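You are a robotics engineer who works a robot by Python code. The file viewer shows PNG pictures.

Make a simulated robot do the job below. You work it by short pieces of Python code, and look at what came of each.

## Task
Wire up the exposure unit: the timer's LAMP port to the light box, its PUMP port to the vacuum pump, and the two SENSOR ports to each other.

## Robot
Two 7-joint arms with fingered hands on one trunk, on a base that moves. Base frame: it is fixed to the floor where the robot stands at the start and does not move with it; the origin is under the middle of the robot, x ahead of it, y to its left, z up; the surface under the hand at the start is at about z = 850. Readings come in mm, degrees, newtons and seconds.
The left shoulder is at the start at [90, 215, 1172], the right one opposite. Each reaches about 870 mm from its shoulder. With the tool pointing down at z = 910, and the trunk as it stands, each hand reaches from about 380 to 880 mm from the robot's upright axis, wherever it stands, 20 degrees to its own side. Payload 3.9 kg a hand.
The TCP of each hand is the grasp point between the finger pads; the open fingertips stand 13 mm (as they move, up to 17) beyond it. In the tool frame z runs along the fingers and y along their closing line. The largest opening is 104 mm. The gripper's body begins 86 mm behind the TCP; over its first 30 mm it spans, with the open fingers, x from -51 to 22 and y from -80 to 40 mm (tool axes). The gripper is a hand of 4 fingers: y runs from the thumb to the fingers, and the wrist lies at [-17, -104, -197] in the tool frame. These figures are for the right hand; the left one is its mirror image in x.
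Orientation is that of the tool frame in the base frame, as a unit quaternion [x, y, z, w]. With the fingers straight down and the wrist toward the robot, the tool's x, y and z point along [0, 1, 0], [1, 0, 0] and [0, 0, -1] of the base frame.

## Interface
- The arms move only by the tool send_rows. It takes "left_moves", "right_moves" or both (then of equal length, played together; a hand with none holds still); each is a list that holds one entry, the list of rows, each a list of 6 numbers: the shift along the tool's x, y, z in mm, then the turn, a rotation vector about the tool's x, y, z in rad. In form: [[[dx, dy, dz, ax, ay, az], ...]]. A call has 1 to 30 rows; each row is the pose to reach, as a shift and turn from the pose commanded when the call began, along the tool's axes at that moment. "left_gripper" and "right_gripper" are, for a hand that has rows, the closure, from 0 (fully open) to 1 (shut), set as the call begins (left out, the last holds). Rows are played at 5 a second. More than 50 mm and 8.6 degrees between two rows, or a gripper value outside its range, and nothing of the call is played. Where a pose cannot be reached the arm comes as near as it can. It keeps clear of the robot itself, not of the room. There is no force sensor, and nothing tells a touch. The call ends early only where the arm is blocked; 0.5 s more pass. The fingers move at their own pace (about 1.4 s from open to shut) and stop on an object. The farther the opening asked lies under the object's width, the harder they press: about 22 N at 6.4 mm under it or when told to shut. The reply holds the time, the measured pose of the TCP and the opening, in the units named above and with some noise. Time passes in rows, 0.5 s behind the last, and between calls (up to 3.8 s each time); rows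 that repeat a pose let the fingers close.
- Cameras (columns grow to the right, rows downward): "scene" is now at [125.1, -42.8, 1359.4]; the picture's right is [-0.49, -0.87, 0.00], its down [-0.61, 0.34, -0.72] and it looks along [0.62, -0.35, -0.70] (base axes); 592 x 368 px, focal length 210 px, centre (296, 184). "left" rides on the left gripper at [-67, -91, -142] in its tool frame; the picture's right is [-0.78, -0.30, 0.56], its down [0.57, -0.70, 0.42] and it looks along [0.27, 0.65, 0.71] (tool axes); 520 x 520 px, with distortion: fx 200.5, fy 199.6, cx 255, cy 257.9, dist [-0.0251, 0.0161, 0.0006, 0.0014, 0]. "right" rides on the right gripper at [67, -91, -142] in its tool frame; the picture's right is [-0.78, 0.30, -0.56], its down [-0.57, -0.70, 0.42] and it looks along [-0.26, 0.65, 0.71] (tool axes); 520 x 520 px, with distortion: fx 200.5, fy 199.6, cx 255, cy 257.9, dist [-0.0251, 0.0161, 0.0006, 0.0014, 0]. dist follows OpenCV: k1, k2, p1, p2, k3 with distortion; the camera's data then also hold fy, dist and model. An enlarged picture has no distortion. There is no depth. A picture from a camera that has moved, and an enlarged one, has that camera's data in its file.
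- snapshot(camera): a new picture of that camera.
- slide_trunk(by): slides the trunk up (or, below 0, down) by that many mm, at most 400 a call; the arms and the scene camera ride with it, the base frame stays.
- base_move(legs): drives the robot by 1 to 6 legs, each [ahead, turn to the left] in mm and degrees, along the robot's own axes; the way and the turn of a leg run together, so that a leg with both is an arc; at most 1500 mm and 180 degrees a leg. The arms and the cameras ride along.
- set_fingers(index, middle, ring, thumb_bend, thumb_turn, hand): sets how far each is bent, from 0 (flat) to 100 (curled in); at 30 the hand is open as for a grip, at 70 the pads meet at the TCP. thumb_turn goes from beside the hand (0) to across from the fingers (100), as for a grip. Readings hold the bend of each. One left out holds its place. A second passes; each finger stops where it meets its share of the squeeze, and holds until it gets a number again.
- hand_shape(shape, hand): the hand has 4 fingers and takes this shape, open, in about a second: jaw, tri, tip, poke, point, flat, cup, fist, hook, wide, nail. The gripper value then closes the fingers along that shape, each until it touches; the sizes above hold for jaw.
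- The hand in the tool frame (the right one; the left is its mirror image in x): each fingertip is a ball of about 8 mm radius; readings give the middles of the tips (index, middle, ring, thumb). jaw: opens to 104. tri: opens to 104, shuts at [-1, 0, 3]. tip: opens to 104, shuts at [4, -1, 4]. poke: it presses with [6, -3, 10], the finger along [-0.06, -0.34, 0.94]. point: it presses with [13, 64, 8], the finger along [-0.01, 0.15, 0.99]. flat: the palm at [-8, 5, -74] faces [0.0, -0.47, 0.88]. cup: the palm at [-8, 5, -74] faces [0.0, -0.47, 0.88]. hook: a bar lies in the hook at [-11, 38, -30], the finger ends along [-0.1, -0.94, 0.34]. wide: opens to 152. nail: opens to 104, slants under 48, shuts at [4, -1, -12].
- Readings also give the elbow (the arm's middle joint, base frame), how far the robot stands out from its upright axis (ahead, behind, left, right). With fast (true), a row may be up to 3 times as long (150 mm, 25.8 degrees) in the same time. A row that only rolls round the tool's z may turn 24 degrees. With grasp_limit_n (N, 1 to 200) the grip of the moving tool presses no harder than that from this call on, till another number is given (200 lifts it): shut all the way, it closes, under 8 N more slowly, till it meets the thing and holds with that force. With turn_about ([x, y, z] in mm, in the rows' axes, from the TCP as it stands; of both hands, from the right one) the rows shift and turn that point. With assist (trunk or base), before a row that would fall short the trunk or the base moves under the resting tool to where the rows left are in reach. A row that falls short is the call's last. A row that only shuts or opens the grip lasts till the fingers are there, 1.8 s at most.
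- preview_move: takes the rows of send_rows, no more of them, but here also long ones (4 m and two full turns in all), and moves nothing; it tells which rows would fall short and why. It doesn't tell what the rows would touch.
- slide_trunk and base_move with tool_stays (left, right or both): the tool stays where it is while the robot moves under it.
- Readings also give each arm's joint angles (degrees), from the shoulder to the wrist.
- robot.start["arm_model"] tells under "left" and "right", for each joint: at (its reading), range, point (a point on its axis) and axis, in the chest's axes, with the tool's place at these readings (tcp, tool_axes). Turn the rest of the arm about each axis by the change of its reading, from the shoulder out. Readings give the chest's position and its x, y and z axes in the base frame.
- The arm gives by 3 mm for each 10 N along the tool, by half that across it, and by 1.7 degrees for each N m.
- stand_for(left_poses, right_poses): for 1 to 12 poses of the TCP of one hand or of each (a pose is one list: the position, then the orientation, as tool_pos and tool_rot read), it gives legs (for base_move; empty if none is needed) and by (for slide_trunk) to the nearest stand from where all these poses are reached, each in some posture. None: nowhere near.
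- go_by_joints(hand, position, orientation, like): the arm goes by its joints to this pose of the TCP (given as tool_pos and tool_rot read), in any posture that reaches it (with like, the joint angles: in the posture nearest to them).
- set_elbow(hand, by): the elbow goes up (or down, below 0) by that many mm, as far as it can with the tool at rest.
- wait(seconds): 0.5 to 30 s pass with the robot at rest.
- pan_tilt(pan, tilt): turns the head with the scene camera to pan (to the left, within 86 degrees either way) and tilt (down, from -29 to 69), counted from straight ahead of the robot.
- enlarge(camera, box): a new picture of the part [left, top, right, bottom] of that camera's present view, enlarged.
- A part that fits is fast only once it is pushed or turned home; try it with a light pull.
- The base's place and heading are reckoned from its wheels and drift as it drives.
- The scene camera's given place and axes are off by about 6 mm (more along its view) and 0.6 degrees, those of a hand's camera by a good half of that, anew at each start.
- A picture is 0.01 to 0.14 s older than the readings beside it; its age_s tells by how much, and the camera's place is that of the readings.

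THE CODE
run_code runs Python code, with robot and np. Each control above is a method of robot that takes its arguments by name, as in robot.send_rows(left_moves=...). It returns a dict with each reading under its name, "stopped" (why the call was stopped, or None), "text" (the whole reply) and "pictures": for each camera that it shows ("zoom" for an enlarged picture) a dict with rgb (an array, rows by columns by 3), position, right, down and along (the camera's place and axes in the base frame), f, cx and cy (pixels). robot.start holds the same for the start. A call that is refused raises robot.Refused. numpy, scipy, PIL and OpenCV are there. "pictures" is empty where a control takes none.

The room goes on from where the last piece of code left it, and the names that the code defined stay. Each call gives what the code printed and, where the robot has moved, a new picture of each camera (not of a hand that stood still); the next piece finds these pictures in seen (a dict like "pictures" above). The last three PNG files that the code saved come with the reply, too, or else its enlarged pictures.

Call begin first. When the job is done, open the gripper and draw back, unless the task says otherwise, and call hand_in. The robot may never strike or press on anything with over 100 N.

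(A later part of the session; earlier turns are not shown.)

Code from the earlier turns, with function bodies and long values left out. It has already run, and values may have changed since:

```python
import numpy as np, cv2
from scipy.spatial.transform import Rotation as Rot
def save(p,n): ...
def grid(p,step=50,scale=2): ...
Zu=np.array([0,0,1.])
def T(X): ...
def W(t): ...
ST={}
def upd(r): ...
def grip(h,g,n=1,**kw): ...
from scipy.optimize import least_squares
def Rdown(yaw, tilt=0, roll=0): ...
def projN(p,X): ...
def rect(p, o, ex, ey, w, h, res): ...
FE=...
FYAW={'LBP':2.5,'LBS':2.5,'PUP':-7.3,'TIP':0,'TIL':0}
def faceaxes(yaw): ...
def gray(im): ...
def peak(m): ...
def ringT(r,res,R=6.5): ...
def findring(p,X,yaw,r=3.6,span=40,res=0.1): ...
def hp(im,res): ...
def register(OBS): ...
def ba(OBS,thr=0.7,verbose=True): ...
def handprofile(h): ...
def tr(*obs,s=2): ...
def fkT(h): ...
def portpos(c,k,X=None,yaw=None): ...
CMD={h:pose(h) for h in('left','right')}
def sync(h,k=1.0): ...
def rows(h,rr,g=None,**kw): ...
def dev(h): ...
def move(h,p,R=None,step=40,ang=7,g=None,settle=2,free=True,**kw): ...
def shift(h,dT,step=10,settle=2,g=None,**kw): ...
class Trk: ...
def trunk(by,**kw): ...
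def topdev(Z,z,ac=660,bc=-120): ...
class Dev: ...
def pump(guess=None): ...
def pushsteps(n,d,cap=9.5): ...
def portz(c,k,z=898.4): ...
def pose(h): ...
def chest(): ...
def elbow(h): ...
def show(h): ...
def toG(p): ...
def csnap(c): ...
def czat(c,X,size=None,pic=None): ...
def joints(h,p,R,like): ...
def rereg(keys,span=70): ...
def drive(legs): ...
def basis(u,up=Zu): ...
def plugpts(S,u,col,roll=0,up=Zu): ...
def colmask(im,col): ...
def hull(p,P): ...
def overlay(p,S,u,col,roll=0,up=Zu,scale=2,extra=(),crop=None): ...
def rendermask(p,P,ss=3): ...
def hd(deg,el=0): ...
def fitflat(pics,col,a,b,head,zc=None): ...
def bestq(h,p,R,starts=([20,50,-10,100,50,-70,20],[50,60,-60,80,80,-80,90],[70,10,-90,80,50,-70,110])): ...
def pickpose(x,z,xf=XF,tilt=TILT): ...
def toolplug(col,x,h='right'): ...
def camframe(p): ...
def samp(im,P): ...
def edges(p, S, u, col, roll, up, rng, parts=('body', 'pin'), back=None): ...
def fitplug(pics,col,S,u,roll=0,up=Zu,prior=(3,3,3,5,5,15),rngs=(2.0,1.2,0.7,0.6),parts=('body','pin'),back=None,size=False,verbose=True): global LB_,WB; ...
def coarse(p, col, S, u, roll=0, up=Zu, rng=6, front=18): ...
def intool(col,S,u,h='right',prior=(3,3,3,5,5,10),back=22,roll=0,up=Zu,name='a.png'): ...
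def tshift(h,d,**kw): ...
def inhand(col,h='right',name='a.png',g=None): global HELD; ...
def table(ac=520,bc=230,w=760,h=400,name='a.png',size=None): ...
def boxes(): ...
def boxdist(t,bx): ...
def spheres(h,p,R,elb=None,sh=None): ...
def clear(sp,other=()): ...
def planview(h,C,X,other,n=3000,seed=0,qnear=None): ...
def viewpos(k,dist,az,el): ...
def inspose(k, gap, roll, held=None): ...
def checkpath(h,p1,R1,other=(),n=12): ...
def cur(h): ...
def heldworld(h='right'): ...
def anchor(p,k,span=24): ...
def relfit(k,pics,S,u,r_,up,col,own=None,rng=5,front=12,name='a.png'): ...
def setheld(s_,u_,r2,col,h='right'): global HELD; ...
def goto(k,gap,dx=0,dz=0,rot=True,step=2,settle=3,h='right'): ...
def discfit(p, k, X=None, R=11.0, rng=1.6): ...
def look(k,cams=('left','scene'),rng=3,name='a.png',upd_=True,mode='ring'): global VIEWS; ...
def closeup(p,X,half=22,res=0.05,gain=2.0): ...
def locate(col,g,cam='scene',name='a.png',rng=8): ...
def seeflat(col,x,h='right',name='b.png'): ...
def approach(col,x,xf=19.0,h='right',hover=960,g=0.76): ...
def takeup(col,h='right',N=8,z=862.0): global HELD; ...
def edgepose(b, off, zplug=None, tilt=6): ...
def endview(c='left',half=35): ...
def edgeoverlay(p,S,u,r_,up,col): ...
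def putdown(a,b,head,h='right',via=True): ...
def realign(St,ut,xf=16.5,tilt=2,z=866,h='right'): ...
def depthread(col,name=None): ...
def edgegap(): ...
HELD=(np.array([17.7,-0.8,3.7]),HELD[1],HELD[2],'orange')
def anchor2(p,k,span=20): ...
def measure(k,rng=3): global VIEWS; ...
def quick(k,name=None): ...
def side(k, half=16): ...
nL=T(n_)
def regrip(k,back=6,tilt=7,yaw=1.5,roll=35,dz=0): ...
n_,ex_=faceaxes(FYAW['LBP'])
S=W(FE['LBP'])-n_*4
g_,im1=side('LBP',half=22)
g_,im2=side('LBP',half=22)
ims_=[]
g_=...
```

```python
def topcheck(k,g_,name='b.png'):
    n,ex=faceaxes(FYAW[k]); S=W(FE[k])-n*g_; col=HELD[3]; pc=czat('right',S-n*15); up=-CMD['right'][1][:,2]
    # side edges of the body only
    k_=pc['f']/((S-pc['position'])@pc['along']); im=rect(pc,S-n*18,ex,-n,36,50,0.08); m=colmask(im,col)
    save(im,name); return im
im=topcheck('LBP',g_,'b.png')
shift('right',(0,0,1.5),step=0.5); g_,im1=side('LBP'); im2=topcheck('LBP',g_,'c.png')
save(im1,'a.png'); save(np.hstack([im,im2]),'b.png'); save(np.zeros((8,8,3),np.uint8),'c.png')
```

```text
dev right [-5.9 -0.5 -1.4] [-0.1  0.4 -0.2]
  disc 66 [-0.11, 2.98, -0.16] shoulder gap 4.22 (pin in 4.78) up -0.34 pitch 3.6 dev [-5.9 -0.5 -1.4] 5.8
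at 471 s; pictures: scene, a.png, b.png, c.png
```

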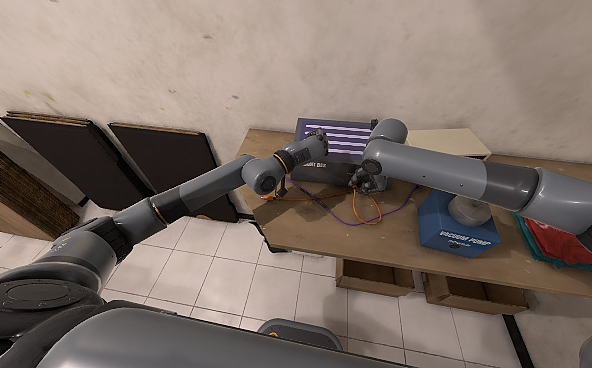

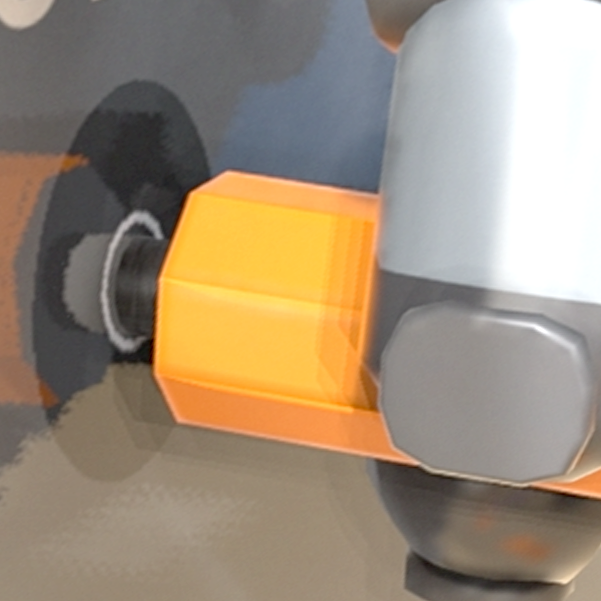

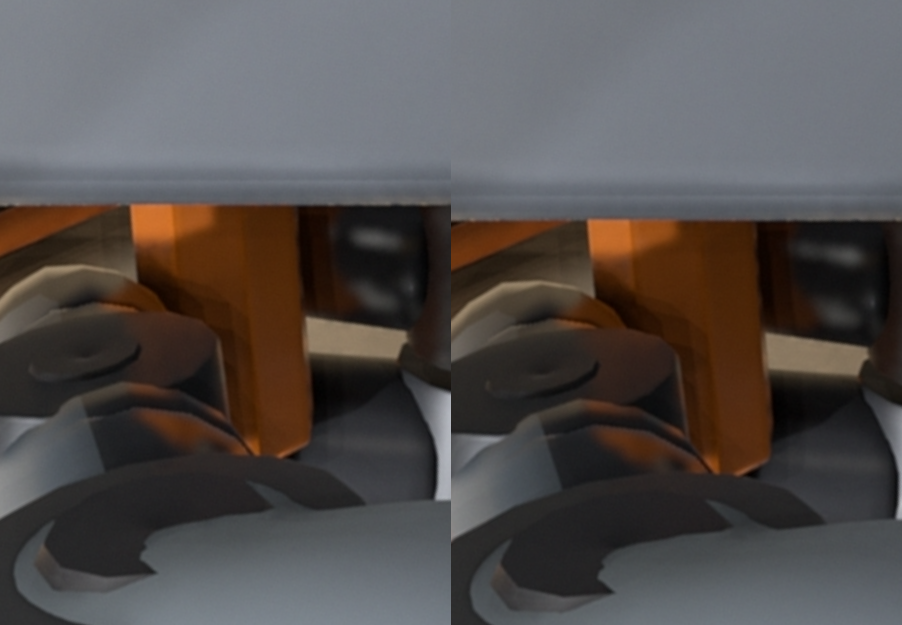

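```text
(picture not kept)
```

```python
import inspect
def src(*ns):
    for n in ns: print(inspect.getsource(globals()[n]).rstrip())
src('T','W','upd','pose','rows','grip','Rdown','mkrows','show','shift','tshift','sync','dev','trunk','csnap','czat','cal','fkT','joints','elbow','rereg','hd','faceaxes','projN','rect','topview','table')
```

```text
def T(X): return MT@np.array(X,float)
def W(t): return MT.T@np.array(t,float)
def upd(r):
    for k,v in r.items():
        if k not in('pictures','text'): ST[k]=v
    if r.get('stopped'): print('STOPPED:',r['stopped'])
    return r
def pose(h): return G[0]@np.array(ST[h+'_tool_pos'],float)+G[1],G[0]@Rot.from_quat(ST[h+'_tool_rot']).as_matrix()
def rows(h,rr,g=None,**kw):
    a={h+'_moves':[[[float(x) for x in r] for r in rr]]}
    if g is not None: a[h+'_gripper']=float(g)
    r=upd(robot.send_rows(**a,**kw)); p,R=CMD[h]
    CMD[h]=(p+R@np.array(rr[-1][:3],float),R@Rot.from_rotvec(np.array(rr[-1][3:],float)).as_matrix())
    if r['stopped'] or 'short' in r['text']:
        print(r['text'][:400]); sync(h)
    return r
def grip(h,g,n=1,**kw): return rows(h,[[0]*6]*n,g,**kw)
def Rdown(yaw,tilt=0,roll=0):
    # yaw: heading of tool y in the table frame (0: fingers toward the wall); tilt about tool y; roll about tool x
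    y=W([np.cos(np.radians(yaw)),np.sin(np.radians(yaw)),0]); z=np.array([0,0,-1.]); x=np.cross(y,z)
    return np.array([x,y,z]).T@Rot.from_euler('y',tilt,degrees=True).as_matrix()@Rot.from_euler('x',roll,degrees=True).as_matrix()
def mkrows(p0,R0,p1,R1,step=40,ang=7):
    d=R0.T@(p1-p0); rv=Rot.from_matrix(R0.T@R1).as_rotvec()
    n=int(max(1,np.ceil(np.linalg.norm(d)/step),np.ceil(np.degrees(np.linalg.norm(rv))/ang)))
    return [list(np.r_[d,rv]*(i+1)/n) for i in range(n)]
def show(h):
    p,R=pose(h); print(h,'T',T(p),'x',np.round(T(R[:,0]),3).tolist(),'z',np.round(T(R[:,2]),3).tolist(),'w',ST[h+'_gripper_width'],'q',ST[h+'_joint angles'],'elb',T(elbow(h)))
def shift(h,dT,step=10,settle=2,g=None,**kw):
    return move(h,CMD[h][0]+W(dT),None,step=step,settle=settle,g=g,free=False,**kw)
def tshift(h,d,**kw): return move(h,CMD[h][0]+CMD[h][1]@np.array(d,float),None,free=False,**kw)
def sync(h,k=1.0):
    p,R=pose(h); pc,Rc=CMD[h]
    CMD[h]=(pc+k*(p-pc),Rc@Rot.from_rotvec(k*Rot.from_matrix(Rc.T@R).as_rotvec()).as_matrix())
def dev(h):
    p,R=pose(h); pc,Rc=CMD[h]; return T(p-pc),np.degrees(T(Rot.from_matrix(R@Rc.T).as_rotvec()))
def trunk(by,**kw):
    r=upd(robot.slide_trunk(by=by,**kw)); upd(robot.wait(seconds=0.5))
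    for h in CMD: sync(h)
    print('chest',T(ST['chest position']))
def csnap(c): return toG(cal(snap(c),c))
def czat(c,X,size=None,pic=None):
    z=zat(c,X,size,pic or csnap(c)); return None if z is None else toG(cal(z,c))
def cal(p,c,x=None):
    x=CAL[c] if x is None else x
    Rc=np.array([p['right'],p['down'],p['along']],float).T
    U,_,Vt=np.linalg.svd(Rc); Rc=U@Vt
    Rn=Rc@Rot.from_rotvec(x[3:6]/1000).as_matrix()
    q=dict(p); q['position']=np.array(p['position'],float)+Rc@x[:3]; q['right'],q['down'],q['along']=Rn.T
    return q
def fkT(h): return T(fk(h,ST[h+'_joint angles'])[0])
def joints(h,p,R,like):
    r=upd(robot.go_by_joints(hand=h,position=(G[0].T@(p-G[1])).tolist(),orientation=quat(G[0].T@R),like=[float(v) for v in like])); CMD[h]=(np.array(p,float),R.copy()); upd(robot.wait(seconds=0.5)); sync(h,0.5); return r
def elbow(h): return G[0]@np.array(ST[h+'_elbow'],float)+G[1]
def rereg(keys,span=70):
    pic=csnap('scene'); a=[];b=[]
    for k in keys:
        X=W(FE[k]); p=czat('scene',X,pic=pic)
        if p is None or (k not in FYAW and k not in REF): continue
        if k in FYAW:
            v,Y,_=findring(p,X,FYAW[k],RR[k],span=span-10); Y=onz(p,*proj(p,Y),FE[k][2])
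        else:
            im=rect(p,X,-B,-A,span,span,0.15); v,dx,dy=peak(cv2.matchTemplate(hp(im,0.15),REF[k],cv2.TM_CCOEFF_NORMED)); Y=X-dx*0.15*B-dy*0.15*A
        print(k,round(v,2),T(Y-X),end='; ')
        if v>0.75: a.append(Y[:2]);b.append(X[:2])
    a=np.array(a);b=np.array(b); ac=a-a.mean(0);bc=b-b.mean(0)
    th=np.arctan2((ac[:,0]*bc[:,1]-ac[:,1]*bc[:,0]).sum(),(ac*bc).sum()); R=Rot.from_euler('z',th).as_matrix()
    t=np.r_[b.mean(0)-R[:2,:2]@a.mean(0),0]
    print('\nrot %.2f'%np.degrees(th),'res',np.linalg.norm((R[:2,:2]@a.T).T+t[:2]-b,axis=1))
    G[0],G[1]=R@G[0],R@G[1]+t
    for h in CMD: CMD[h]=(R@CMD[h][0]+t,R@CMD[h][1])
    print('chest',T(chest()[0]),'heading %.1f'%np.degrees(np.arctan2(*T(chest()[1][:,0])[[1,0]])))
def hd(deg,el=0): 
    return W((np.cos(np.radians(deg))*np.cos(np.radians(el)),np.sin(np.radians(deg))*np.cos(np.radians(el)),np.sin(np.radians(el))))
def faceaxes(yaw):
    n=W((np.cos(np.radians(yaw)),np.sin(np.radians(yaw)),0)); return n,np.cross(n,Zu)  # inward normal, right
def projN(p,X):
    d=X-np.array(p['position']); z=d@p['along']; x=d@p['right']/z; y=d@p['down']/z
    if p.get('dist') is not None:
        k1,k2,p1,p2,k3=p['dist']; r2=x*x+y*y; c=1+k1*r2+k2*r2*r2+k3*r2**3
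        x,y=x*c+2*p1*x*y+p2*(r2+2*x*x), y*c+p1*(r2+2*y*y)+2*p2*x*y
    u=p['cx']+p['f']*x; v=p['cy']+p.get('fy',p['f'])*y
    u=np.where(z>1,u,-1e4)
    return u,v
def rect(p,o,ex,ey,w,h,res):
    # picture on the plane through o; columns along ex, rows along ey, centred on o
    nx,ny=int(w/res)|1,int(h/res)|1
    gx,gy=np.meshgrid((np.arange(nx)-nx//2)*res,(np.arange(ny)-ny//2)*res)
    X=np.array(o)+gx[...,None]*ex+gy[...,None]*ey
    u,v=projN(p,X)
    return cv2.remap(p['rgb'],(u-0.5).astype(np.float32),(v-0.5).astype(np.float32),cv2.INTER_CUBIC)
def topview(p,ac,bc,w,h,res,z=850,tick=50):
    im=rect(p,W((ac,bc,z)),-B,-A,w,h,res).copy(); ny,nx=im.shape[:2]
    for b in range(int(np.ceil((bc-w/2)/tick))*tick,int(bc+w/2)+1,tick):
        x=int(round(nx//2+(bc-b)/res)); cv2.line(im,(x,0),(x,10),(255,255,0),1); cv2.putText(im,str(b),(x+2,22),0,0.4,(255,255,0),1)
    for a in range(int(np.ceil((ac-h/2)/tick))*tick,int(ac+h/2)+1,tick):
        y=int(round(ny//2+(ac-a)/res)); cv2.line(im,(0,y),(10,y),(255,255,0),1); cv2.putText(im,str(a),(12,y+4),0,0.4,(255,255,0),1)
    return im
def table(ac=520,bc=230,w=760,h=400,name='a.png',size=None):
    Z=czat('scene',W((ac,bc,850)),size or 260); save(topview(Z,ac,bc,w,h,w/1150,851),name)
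at 471 s; pictures: none, as the robot has not moved
```

```python
show('right'); print(dev('right'), ST['right_fingertips'])
g_,im=side('LBP'); save(im,'a.png')
topcheck('LBP',g_,'b.png')
p=czat('scene',W(FE['LBP'])-W(nL)*20); save(p['rgb'],'c.png')
```

```text
right T [562.9 144.2 898.3] x [0.995, -0.059, 0.078] z [0.098, 0.571, -0.815] w 5.8 q [66.0, 56.2, -76.3, 108.7, 73.8, -78.4, 160.3] elb [ 310.1 -151.  1185.6]
(array([-5.9, -0.5, -1.4]), array([-0.1,  0.4, -0.2])) [[7.0, 11.4, 4.4], [-10.9, 10.7, 3.2], [-29.5, -4.8, -64.0], [-2.2, -12.4, 2.3]]
  disc 67 [-0.11, 2.98, -0.17] shoulder gap 4.60 (pin in 4.40) up -0.36 pitch 2.3 dev [-5.9 -0.5 -1.4] 5.8
at 471 s; pictures: a.png, b.png, c.png
```

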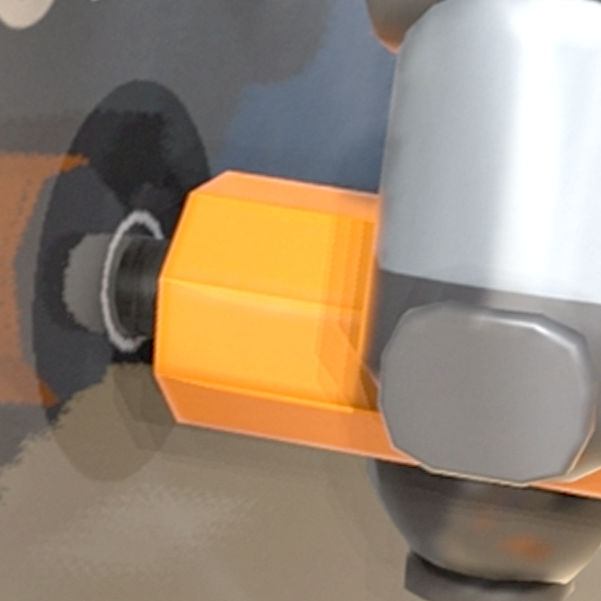

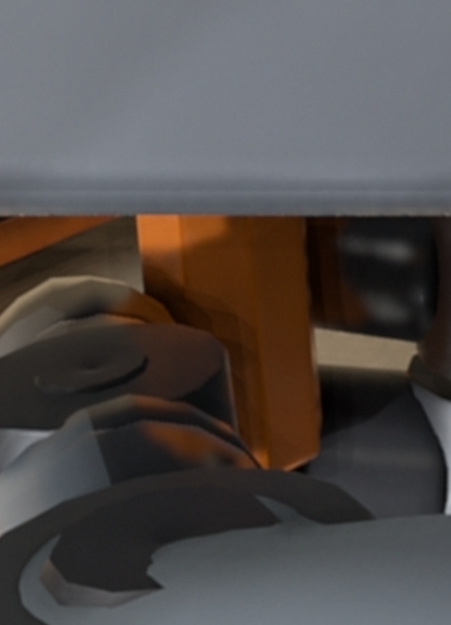

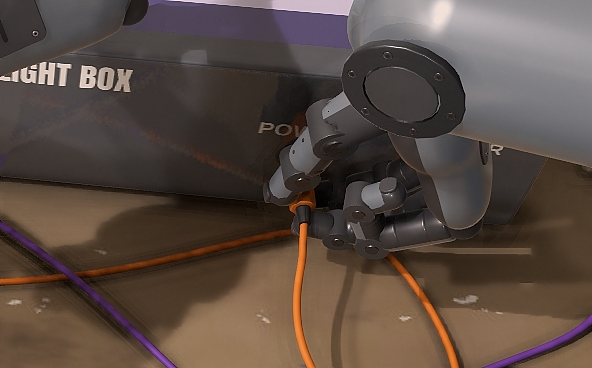

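```python
def yawof(im,col,res=0.08):
    f=im.astype(float); 
    if col=='orange': s=(f[...,0]-f[...,2])/(f.sum(2)+30)
    elif col=='purple': s=(f[...,2]+0.5*f[...,0]-1.5*f[...,1])/(f.sum(2)+30)
    else: s=(f[...,1]-0.5*f[...,0]-0.5*f[...,2])/(f.sum(2)+30)
    return s
def edgeslope(im,col,y0=222,y1=440,x0=255,x1=345):
    f=cv2.GaussianBlur(im.astype(np.float32),(0,0),1.5); s=f[...,0]-f[...,2]*1.6 if col=='orange' else f[...,2]-f[...,1]
    g=-np.gradient(s,axis=1)[y0:y1,x0:x1]; xs=g.argmax(1)+x0; ys=np.arange(y0,y1)
    r=least_squares(lambda c:c[0]+c[1]*(ys-y0)-xs,[np.median(xs),0],loss='soft_l1',f_scale=1.0); return np.degrees(r.x[1]),r.x[0]
ims=[];ts=[]
t=topcheck('LBP',4.5,'b.png'); print(edgeslope(t,'orange'))
n_,ex_=faceaxes(2.1)
for i in range(2):
    shift('right',T(-ex_*0.9+Zu*0.2),settle=3)
    g_,im=side('LBP'); t=topcheck('LBP',4.5,'b.png'); print(edgeslope(t,'orange'),ST['right_fingertips']); ims.append(im); ts.append(t)
save(np.hstack(ims),'a.png'); save(np.hstack(ts),'b.png')
```

```text
(np.float64(4.818800881215144), np.float64(300.5460507177988))
dev right [-4.8 -2.  -1.6] [-0.1  0.3 -0.4]
  disc 66 [-0.12, 3.15, -0.12] shoulder gap 4.49 (pin in 4.51) up -0.34 pitch 2.1 dev [-4.8 -2.  -1.6] 5.8
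(np.float64(4.23477079034753), np.float64(297.6831286621851)) [[7.0, 11.4, 4.4], [-10.9, 10.7, 3.2], [-29.5, -4.8, -64.0], [-2.2, -12.4, 2.3]]
dev right [-4.9 -2.8 -1.8] [-0.1  0.3 -0.4]
  disc 64 [-0.11, 3.07, -0.08] shoulder gap 4.48 (pin in 4.52) up -0.34 pitch 2.0 dev [-4.9 -2.8 -1.8] 5.8
(np.float64(4.207939575186985), np.float64(297.98030446011643)) [[7.0, 11.4, 4.4], [-10.9, 10.7, 3.2], [-29.5, -4.8, -64.0], [-2.2, -12.4, 2.3]]
at 472 s; pictures: scene, a.png, b.png
```

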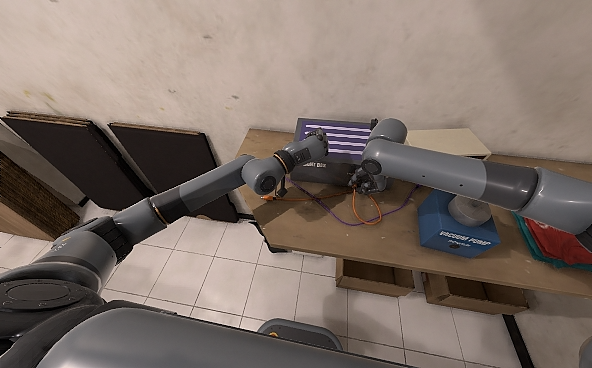

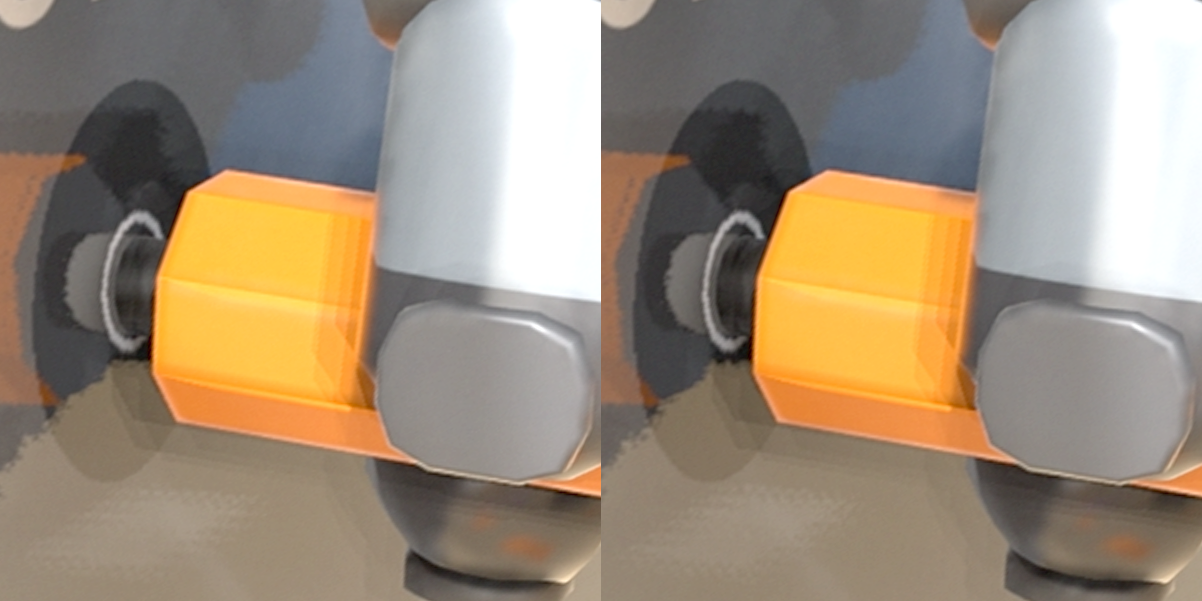

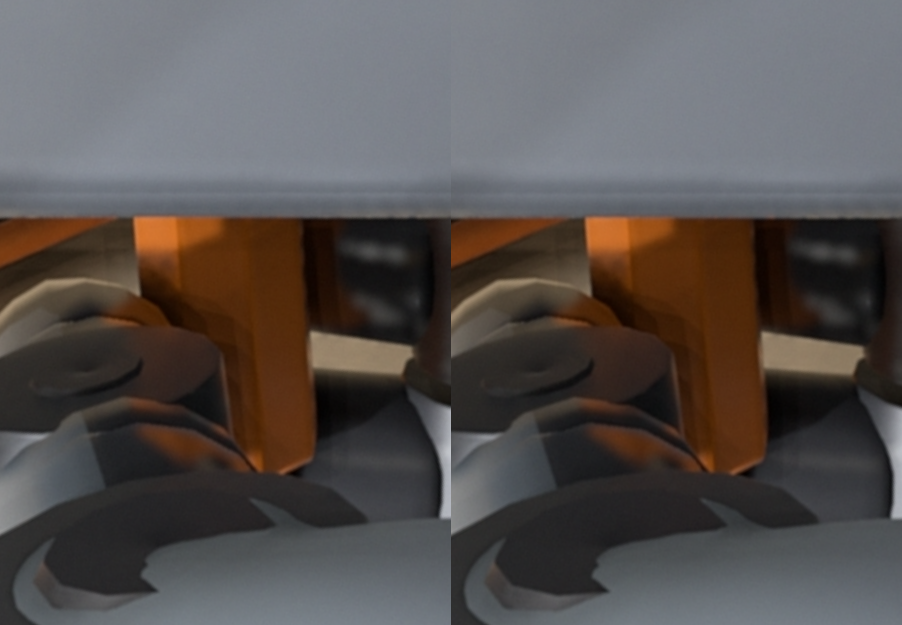

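```python
shift('right',T(ex_*1.8),settle=3)
p=czat('left',W(FE['LBP'])+Zu*20-W(nL)*20,size=260); save(np.clip(255*(p['rgb']/255)**0.7,0,255).astype(np.uint8),'a.png') if False else None
Image=__import__('PIL.Image').Image
def gam(im,g=0.65): return np.clip(255*(im/255.)**g,0,255).astype(np.uint8)
save(cv2.resize(gam(p['rgb']),None,fx=2,fy=2,interpolation=cv2.INTER_CUBIC),'a.png')
p2=csnap('right'); save(cv2.resize(gam(p2['rgb']),None,fx=2,fy=2,interpolation=cv2.INTER_CUBIC),'b.png')
p3=czat('scene',W(FE['LBP'])-W(nL)*10+ex_*25,size=70); save(cv2.resize(gam(p3['rgb']),None,fx=2,fy=2,interpolation=cv2.INTER_CUBIC),'c.png'); print(dev('right'))
```

```text
dev right [-5.6 -1.  -2.9] [-0.1  0.5 -0.3]
(array([-5.6, -1. , -2.9]), array([-0.1,  0.5, -0.3]))
at 473 s; pictures: scene, a.png, b.png, c.png
```

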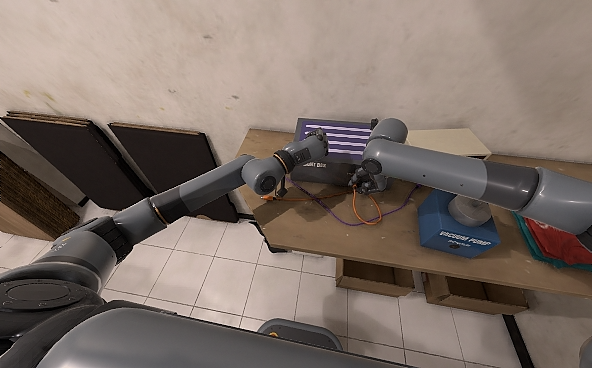

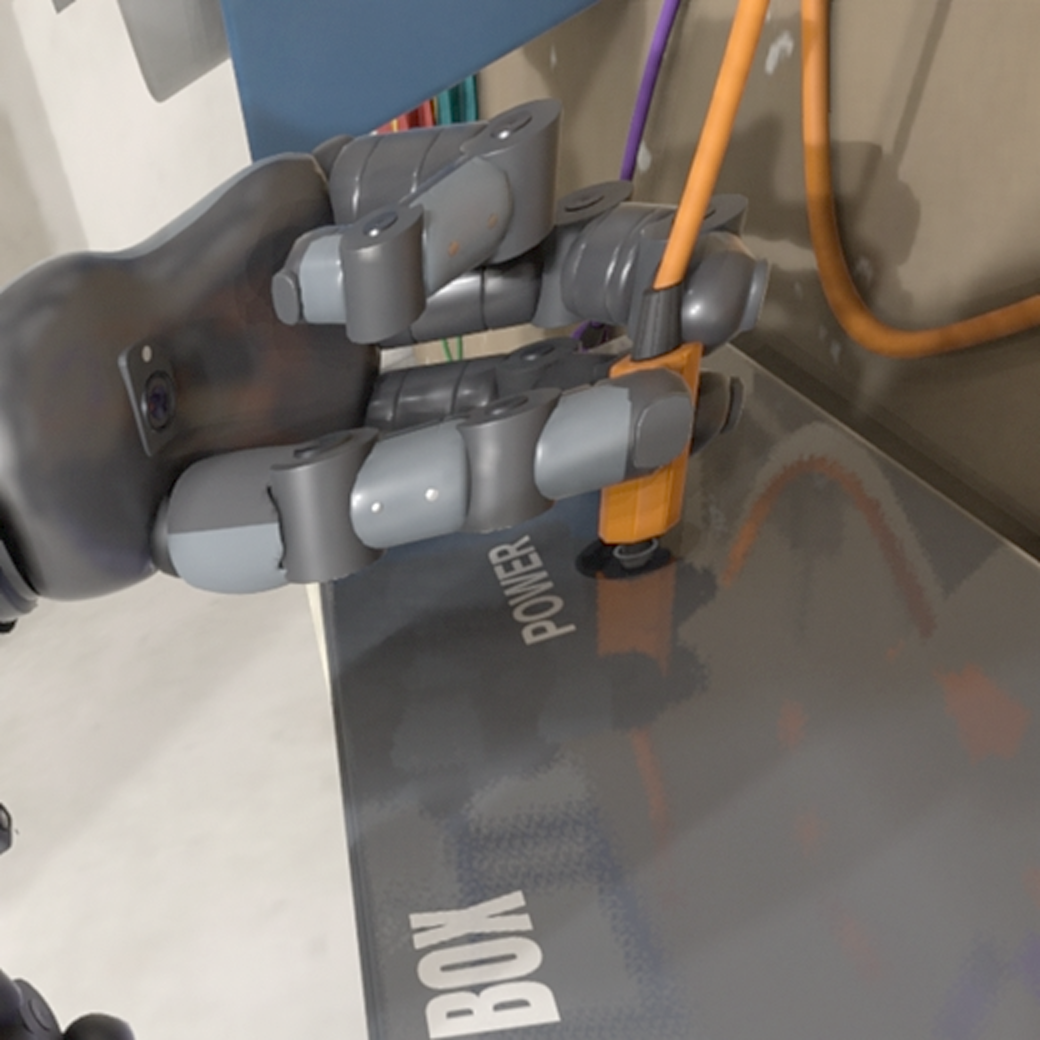

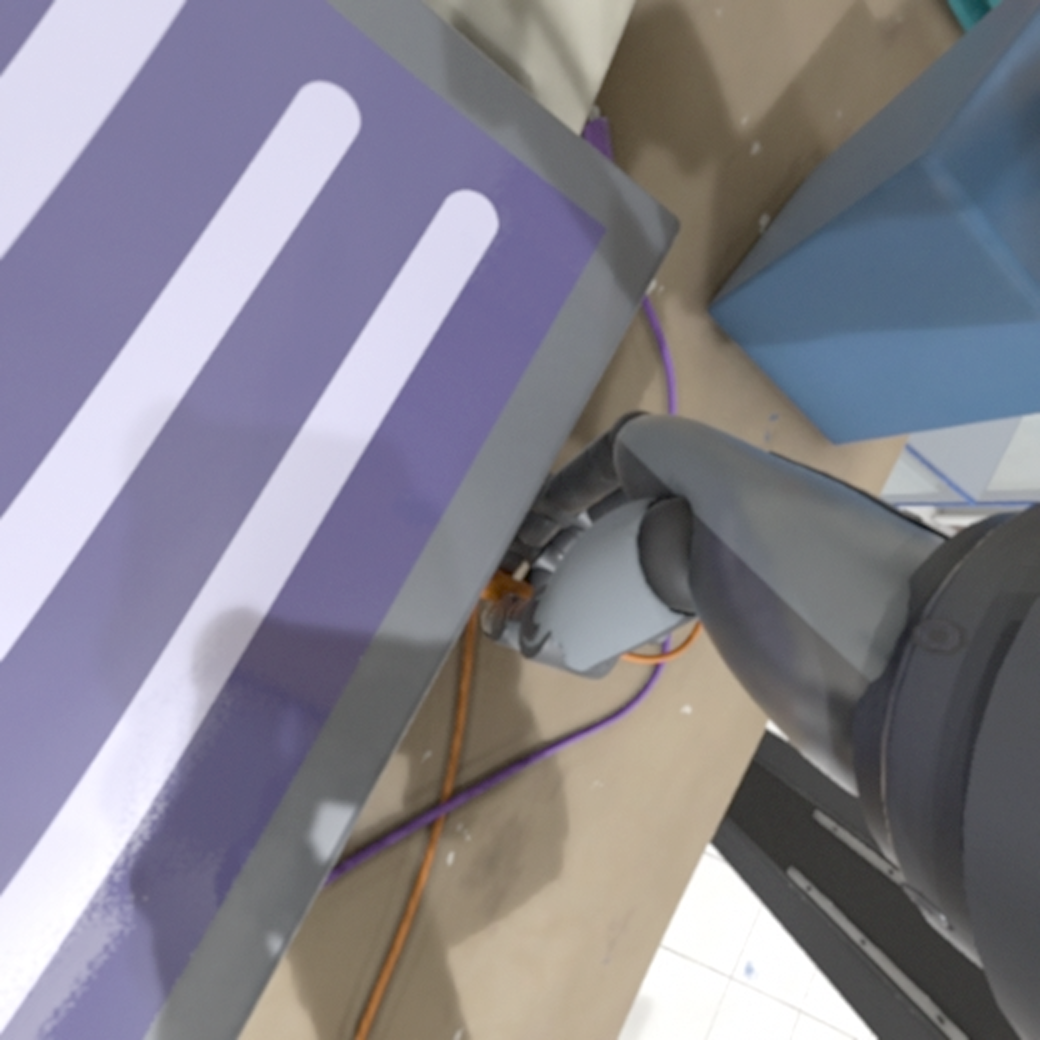

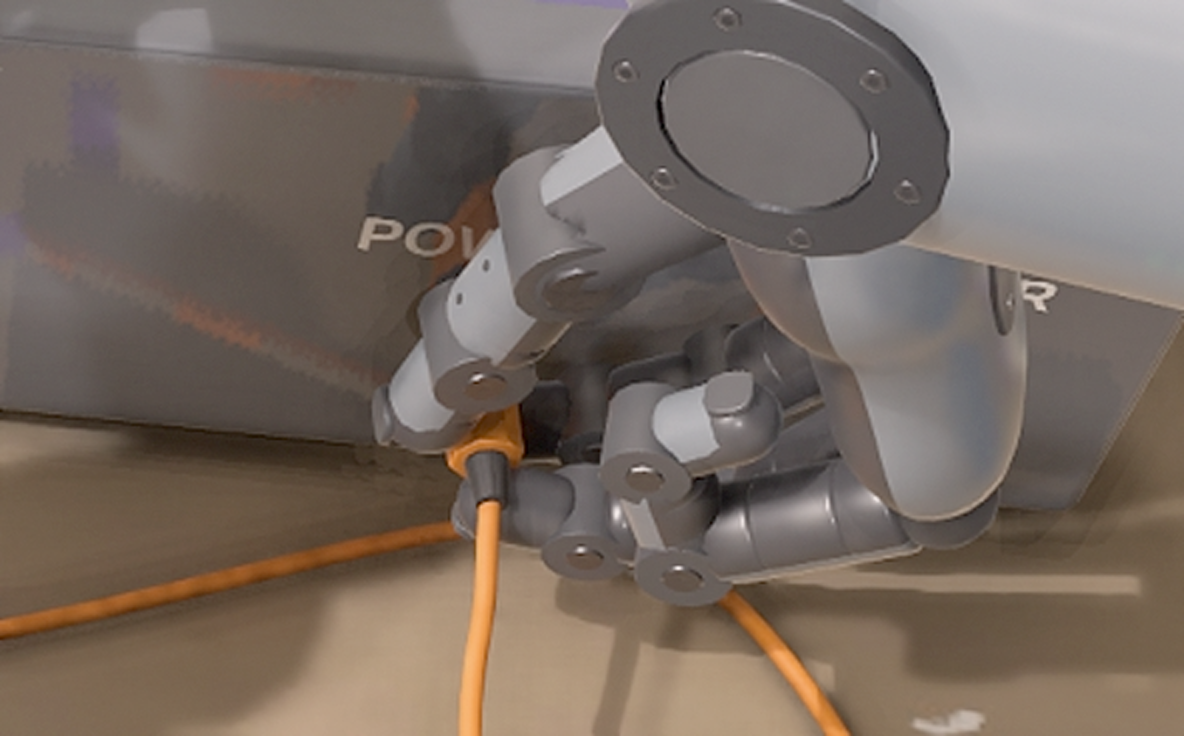

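```python
def meandev(h='right',n=4):
    ds=[]
    for i in range(n):
        upd(robot.wait(seconds=0.5)); ds.append(dev(h)[0])
    return np.mean(ds,0)
d=meandev(); print(d)
shift('right',d*np.array([0.5,0.8,0.8]),step=1.5,settle=2); d=meandev(); print(d)
g_,im=side('LBP'); t=topcheck('LBP',4.5,'b.png'); print(edgeslope(t,'orange')); ims=[im]; ts=[t]
shift('right',d*np.array([0.9,0.8,0.8]),step=1.5,settle=2); d=meandev(); print(d)
g_,im=side('LBP'); t=topcheck('LBP',4.5,'b.png'); print(edgeslope(t,'orange')); ims.append(im); ts.append(t)
grip('right',0.78,n=5)
g_,im=side('LBP'); t=topcheck('LBP',4.5,'b.png'); print(edgeslope(t,'orange')); ims.append(im); ts.append(t)
save(np.hstack(ims),'a.png'); save(np.hstack(ts),'b.png'); print(meandev())
```

```text
[-5.6 -1.  -2.9]
[-2.3 -0.2  0.7]
  disc 66 [-0.06, 1.58, -0.04] shoulder gap 4.45 (pin in 4.55) up -0.28 pitch 1.9 dev [-2.3 -0.2  0.7] 5.8
(np.float64(4.838293076946779), np.float64(301.54378287568886))
[-1.1  0.6  0.8]
  disc 64 [-0.02, 0.56, 0.07] shoulder gap 4.48 (pin in 4.52) up -0.06 pitch 0.9 dev [-1.2  0.7  0.8] 5.8
(np.float64(4.651923109031357), np.float64(304.8401637423009))
  disc 73 [-0.01, 0.19, 0.09] shoulder gap 4.17 (pin in 4.83) up -0.06 pitch 1.4 dev [-0.9  1.   0.7] 24.0
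(np.float64(2.9174072015101777), np.float64(308.6740109120081))
[-0.8  0.7  0.7]
at 485 s; pictures: scene, right, a.png, b.png
```

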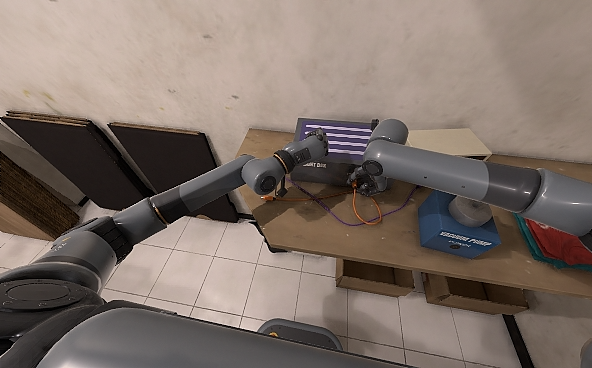

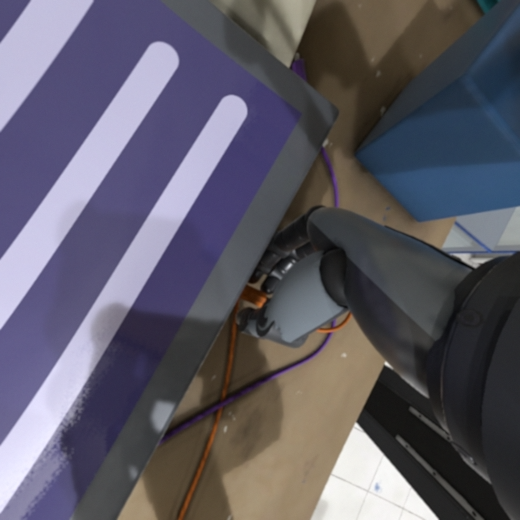

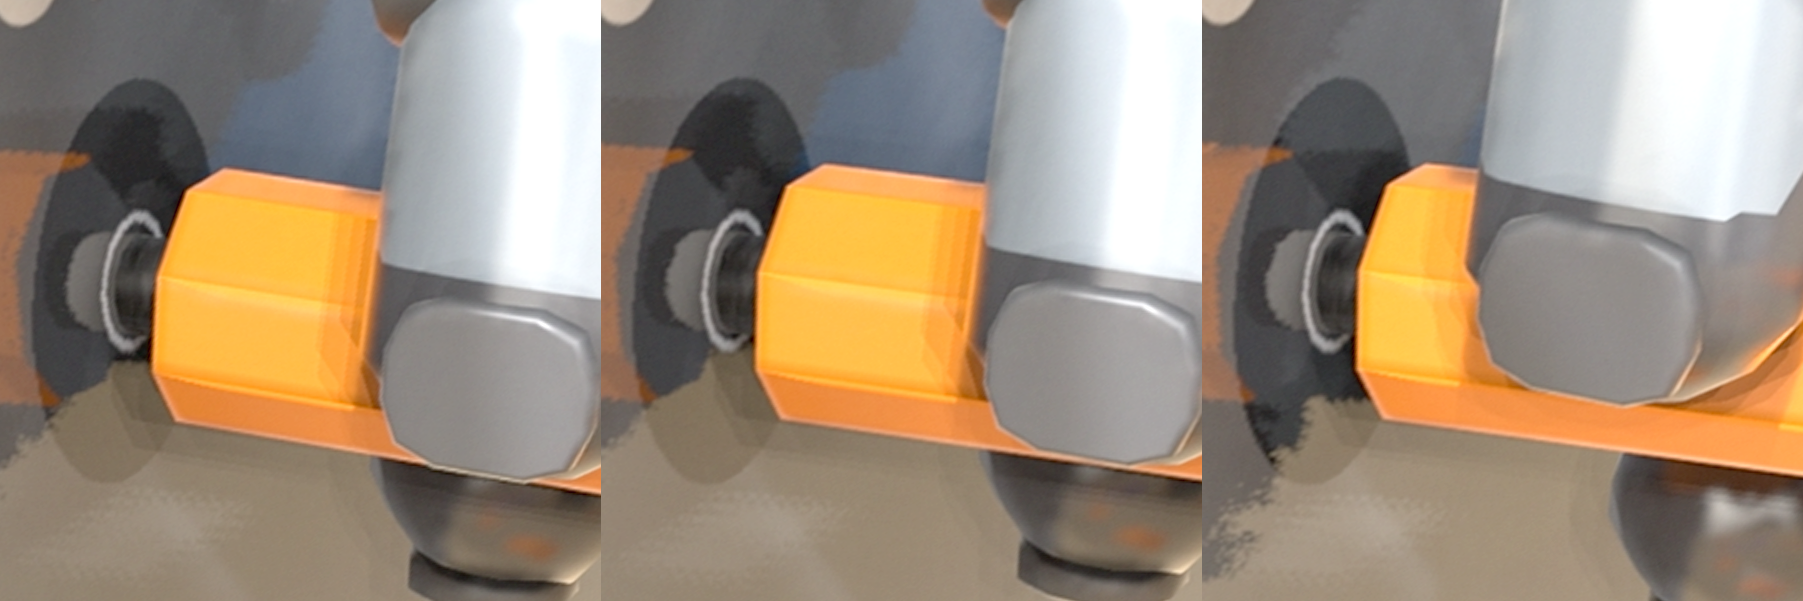

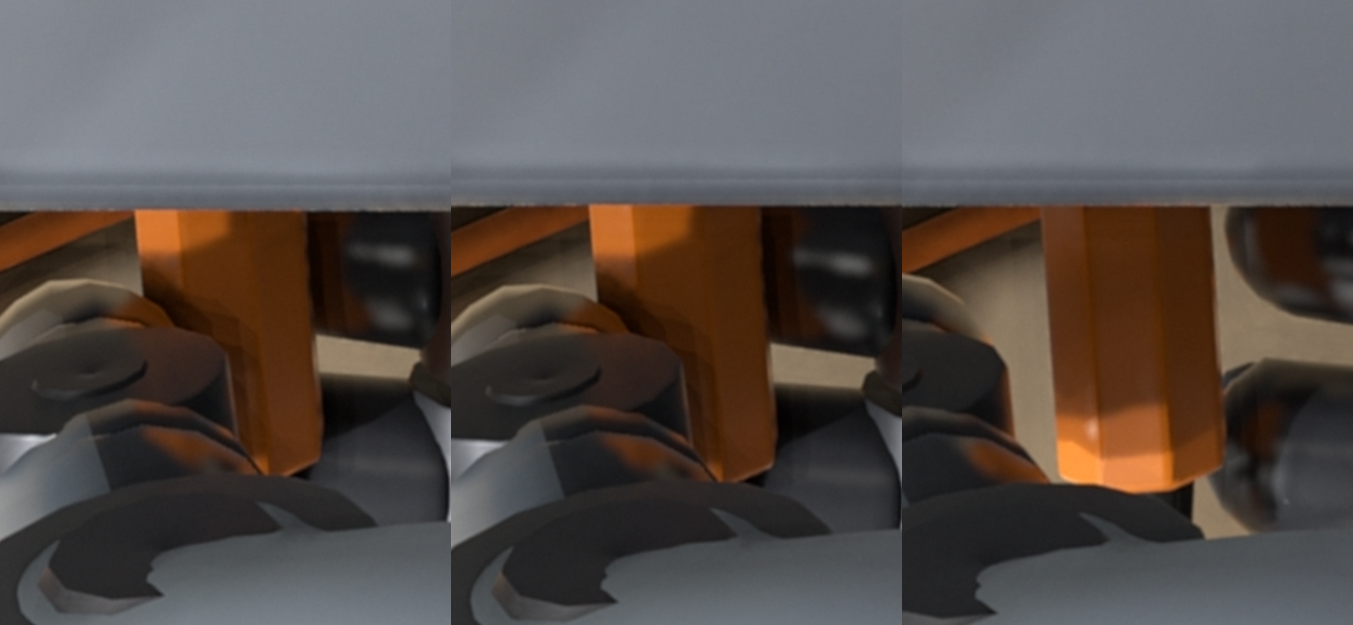

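```python
ims=[];ts=[]
for i in range(4):
    shift('right',T(-ex_*1.5),settle=3)
    g_,im=side('LBP'); t=topcheck('LBP',4.5,'b.png'); print(edgeslope(t,'orange'),ST['right_fingertips'][:2]); ims.append(im); ts.append(t)
save(np.hstack(ims[1::2]),'a.png'); save(np.hstack(ts),'b.png')
```

```text
disc 73 [-0.01, 0.23, 0.07] shoulder gap 4.20 (pin in 4.80) up -0.07 pitch 1.3 dev [-2.4 -0.4  1.5] 24.0
(np.float64(1.6871733033930516), np.float64(298.1851781279732)) [[8.1, 18.7, 4.2], [-11.5, 19.7, 4.5]]
  disc 68 [-0.02, 0.44, 0.09] shoulder gap 4.45 (pin in 4.55) up -0.11 pitch 0.4 dev [-0.1  1.4  1.1] 24.0
(np.float64(-14.533496595629066), np.float64(316.94670316076963)) [[8.1, 18.7, 4.2], [-11.5, 19.7, 4.5]]
  disc 68 [-0.01, 0.29, 0.09] shoulder gap 4.46 (pin in 4.54) up -0.13 pitch 0.3 dev [1.3 0.3 1.1] 24.0
(np.float64(-13.949285573374683), np.float64(315.64088480772324)) [[8.1, 18.7, 4.2], [-11.5, 19.7, 4.5]]
  disc 66 [-0.01, 0.24, 0.06] shoulder gap 4.45 (pin in 4.55) up -0.12 pitch 0.3 dev [ 1.   2.2 -0.8] 24.0
(np.float64(-13.253408556633119), np.float64(313.75730088859143)) [[8.1, 18.7, 4.2], [-11.5, 19.7, 4.5]]
at 489 s; pictures: scene, right, a.png, b.png
```

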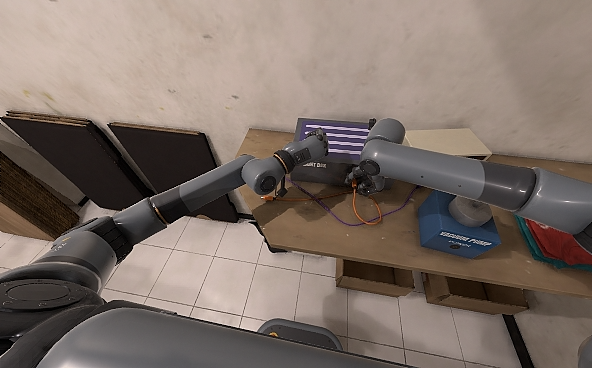

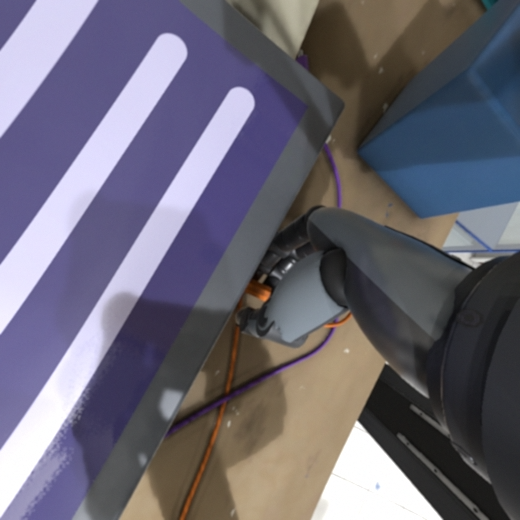

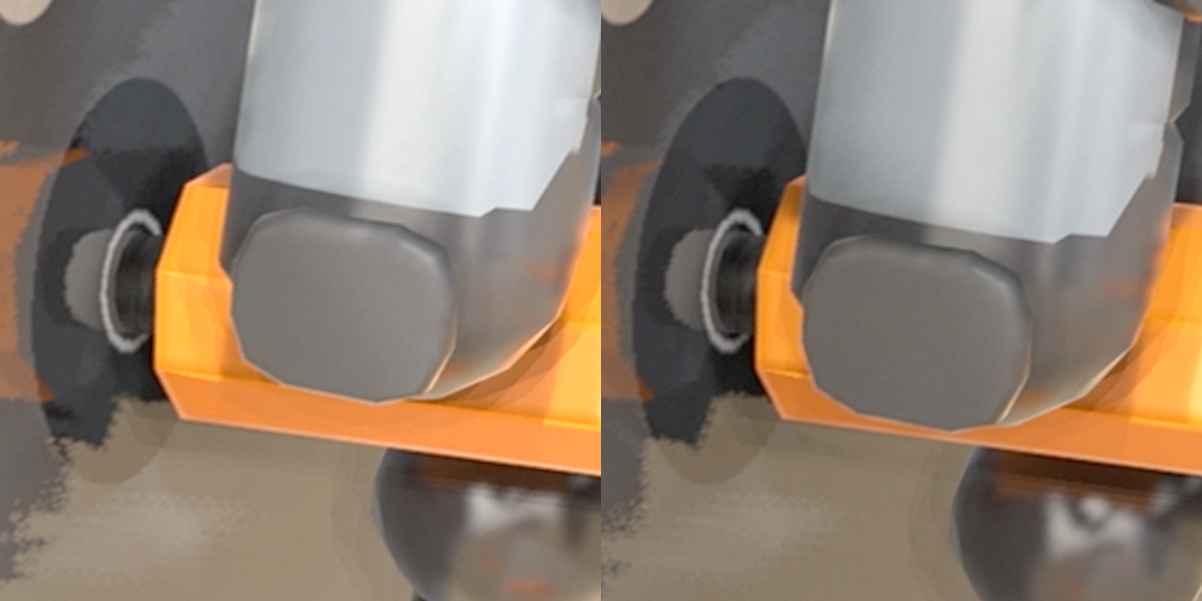

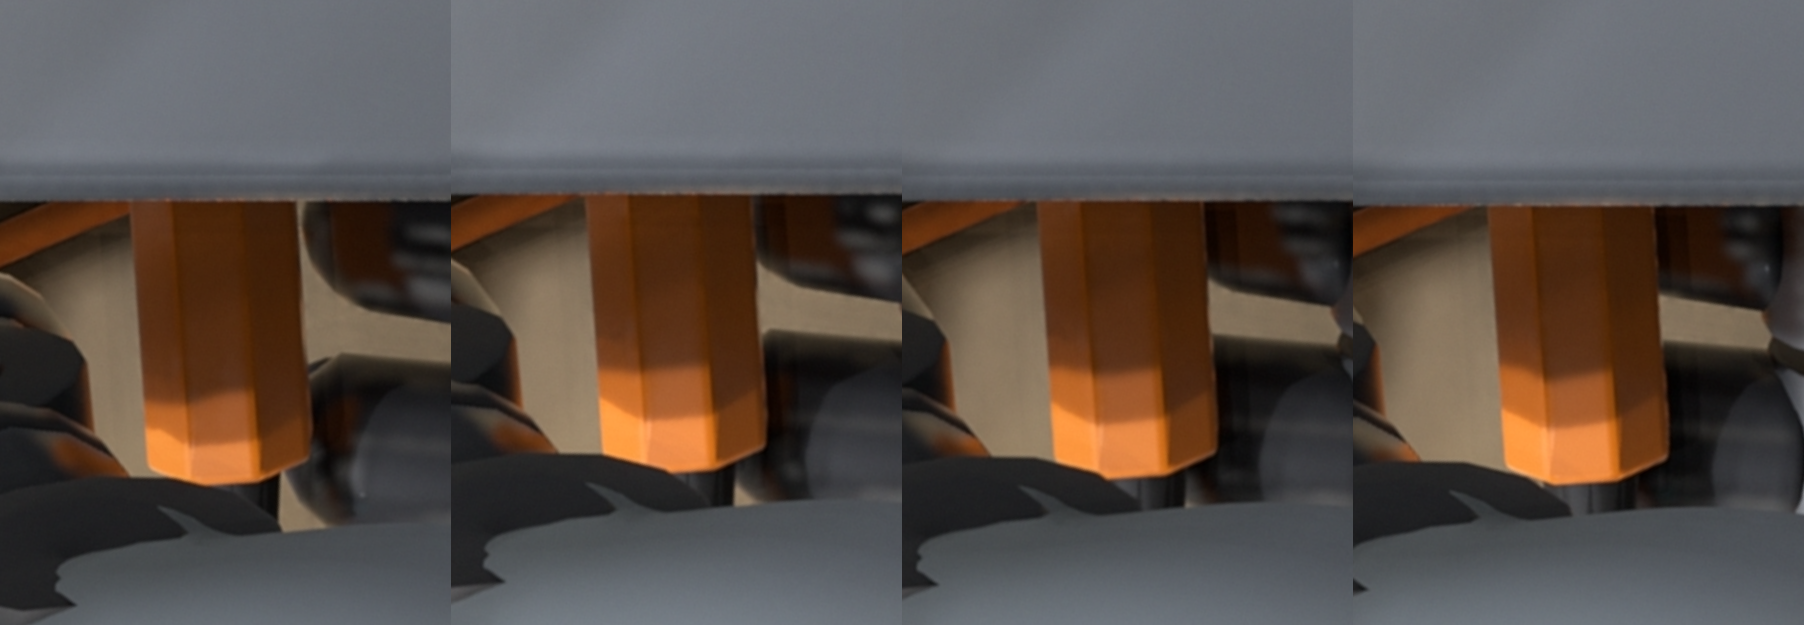

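```python
def grippose(k,gap,xf,tilt=10,yaw=0,roll=35,head=0,m=(0,-0.3,3.3)):
    n,ex=faceaxes(FYAW[k]+head); R2=Rdown(FYAW[k]+head-90,0,roll)@Rot.from_euler('y',tilt,degrees=True).as_matrix()@Rot.from_euler('z',yaw,degrees=True).as_matrix()
    return W(FE[k])-n*(gap+xf)-R2@np.array(m,float),R2
def midslope(im,col,y0=225,y1=400):
    f=cv2.GaussianBlur(im.astype(np.float32),(0,0),1.5); s=f[...,0]/(f.sum(2)+20); out=[]
    ys=np.arange(y0,y1)
    for sg,x0,x1 in((1,100,190),(-1,260,350)):
        g=sg*np.gradient(s,axis=1)[y0:y1,x0:x1]; xs=g.argmax(1)+x0
        r=least_squares(lambda c:c[0]+c[1]*(ys-y0)-xs,[np.median(xs),0],loss='cauchy',f_scale=1.0); out+=[round(float(np.degrees(r.x[1])),1),round(float(r.x[0]),0)]
    return out
print(midslope(ts[-1],'orange'))
sync('right',0.4)
p,R=grippose('LBP',4.5,17.5,tilt=9,head=2.0); print(T(p),T(CMD['right'][0]), np.degrees(Rot.from_matrix(CMD['right'][1].T@R).as_rotvec()))
move('right',p,R,step=3,ang=2,settle=3,free=False)
t=topcheck('LBP',4.5,'b.png'); print(midslope(t,'orange'))
g_,im=side('LBP',half=28); save(im,'a.png')
p3=czat('scene',W(FE['LBP'])-W(nL)*20+ex_*10,size=50); save(cv2.resize(gam(p3['rgb']),None,fx=2,fy=2,interpolation=cv2.INTER_CUBIC),'c.png'); print(dev('right'))
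```

```text
[3.8, 137.0, 4.1, 298.0]
[566.8 143.  900.9] [564.1 150.7 898.1] [ 0.3  0.8 -3.2]
[3.7, 134.0, 5.3, 295.0]
  disc 73 [0.0, -0.01, 0.09] shoulder gap 4.20 (pin in 4.80) up -0.08 pitch 1.3 dev [-0.1  0.1  0.9] 24.0
(array([-0.1,  0.1,  0.9]), array([-0.2,  0.2, -0. ]))
at 490 s; pictures: scene, right, b.png, a.png, c.png
```

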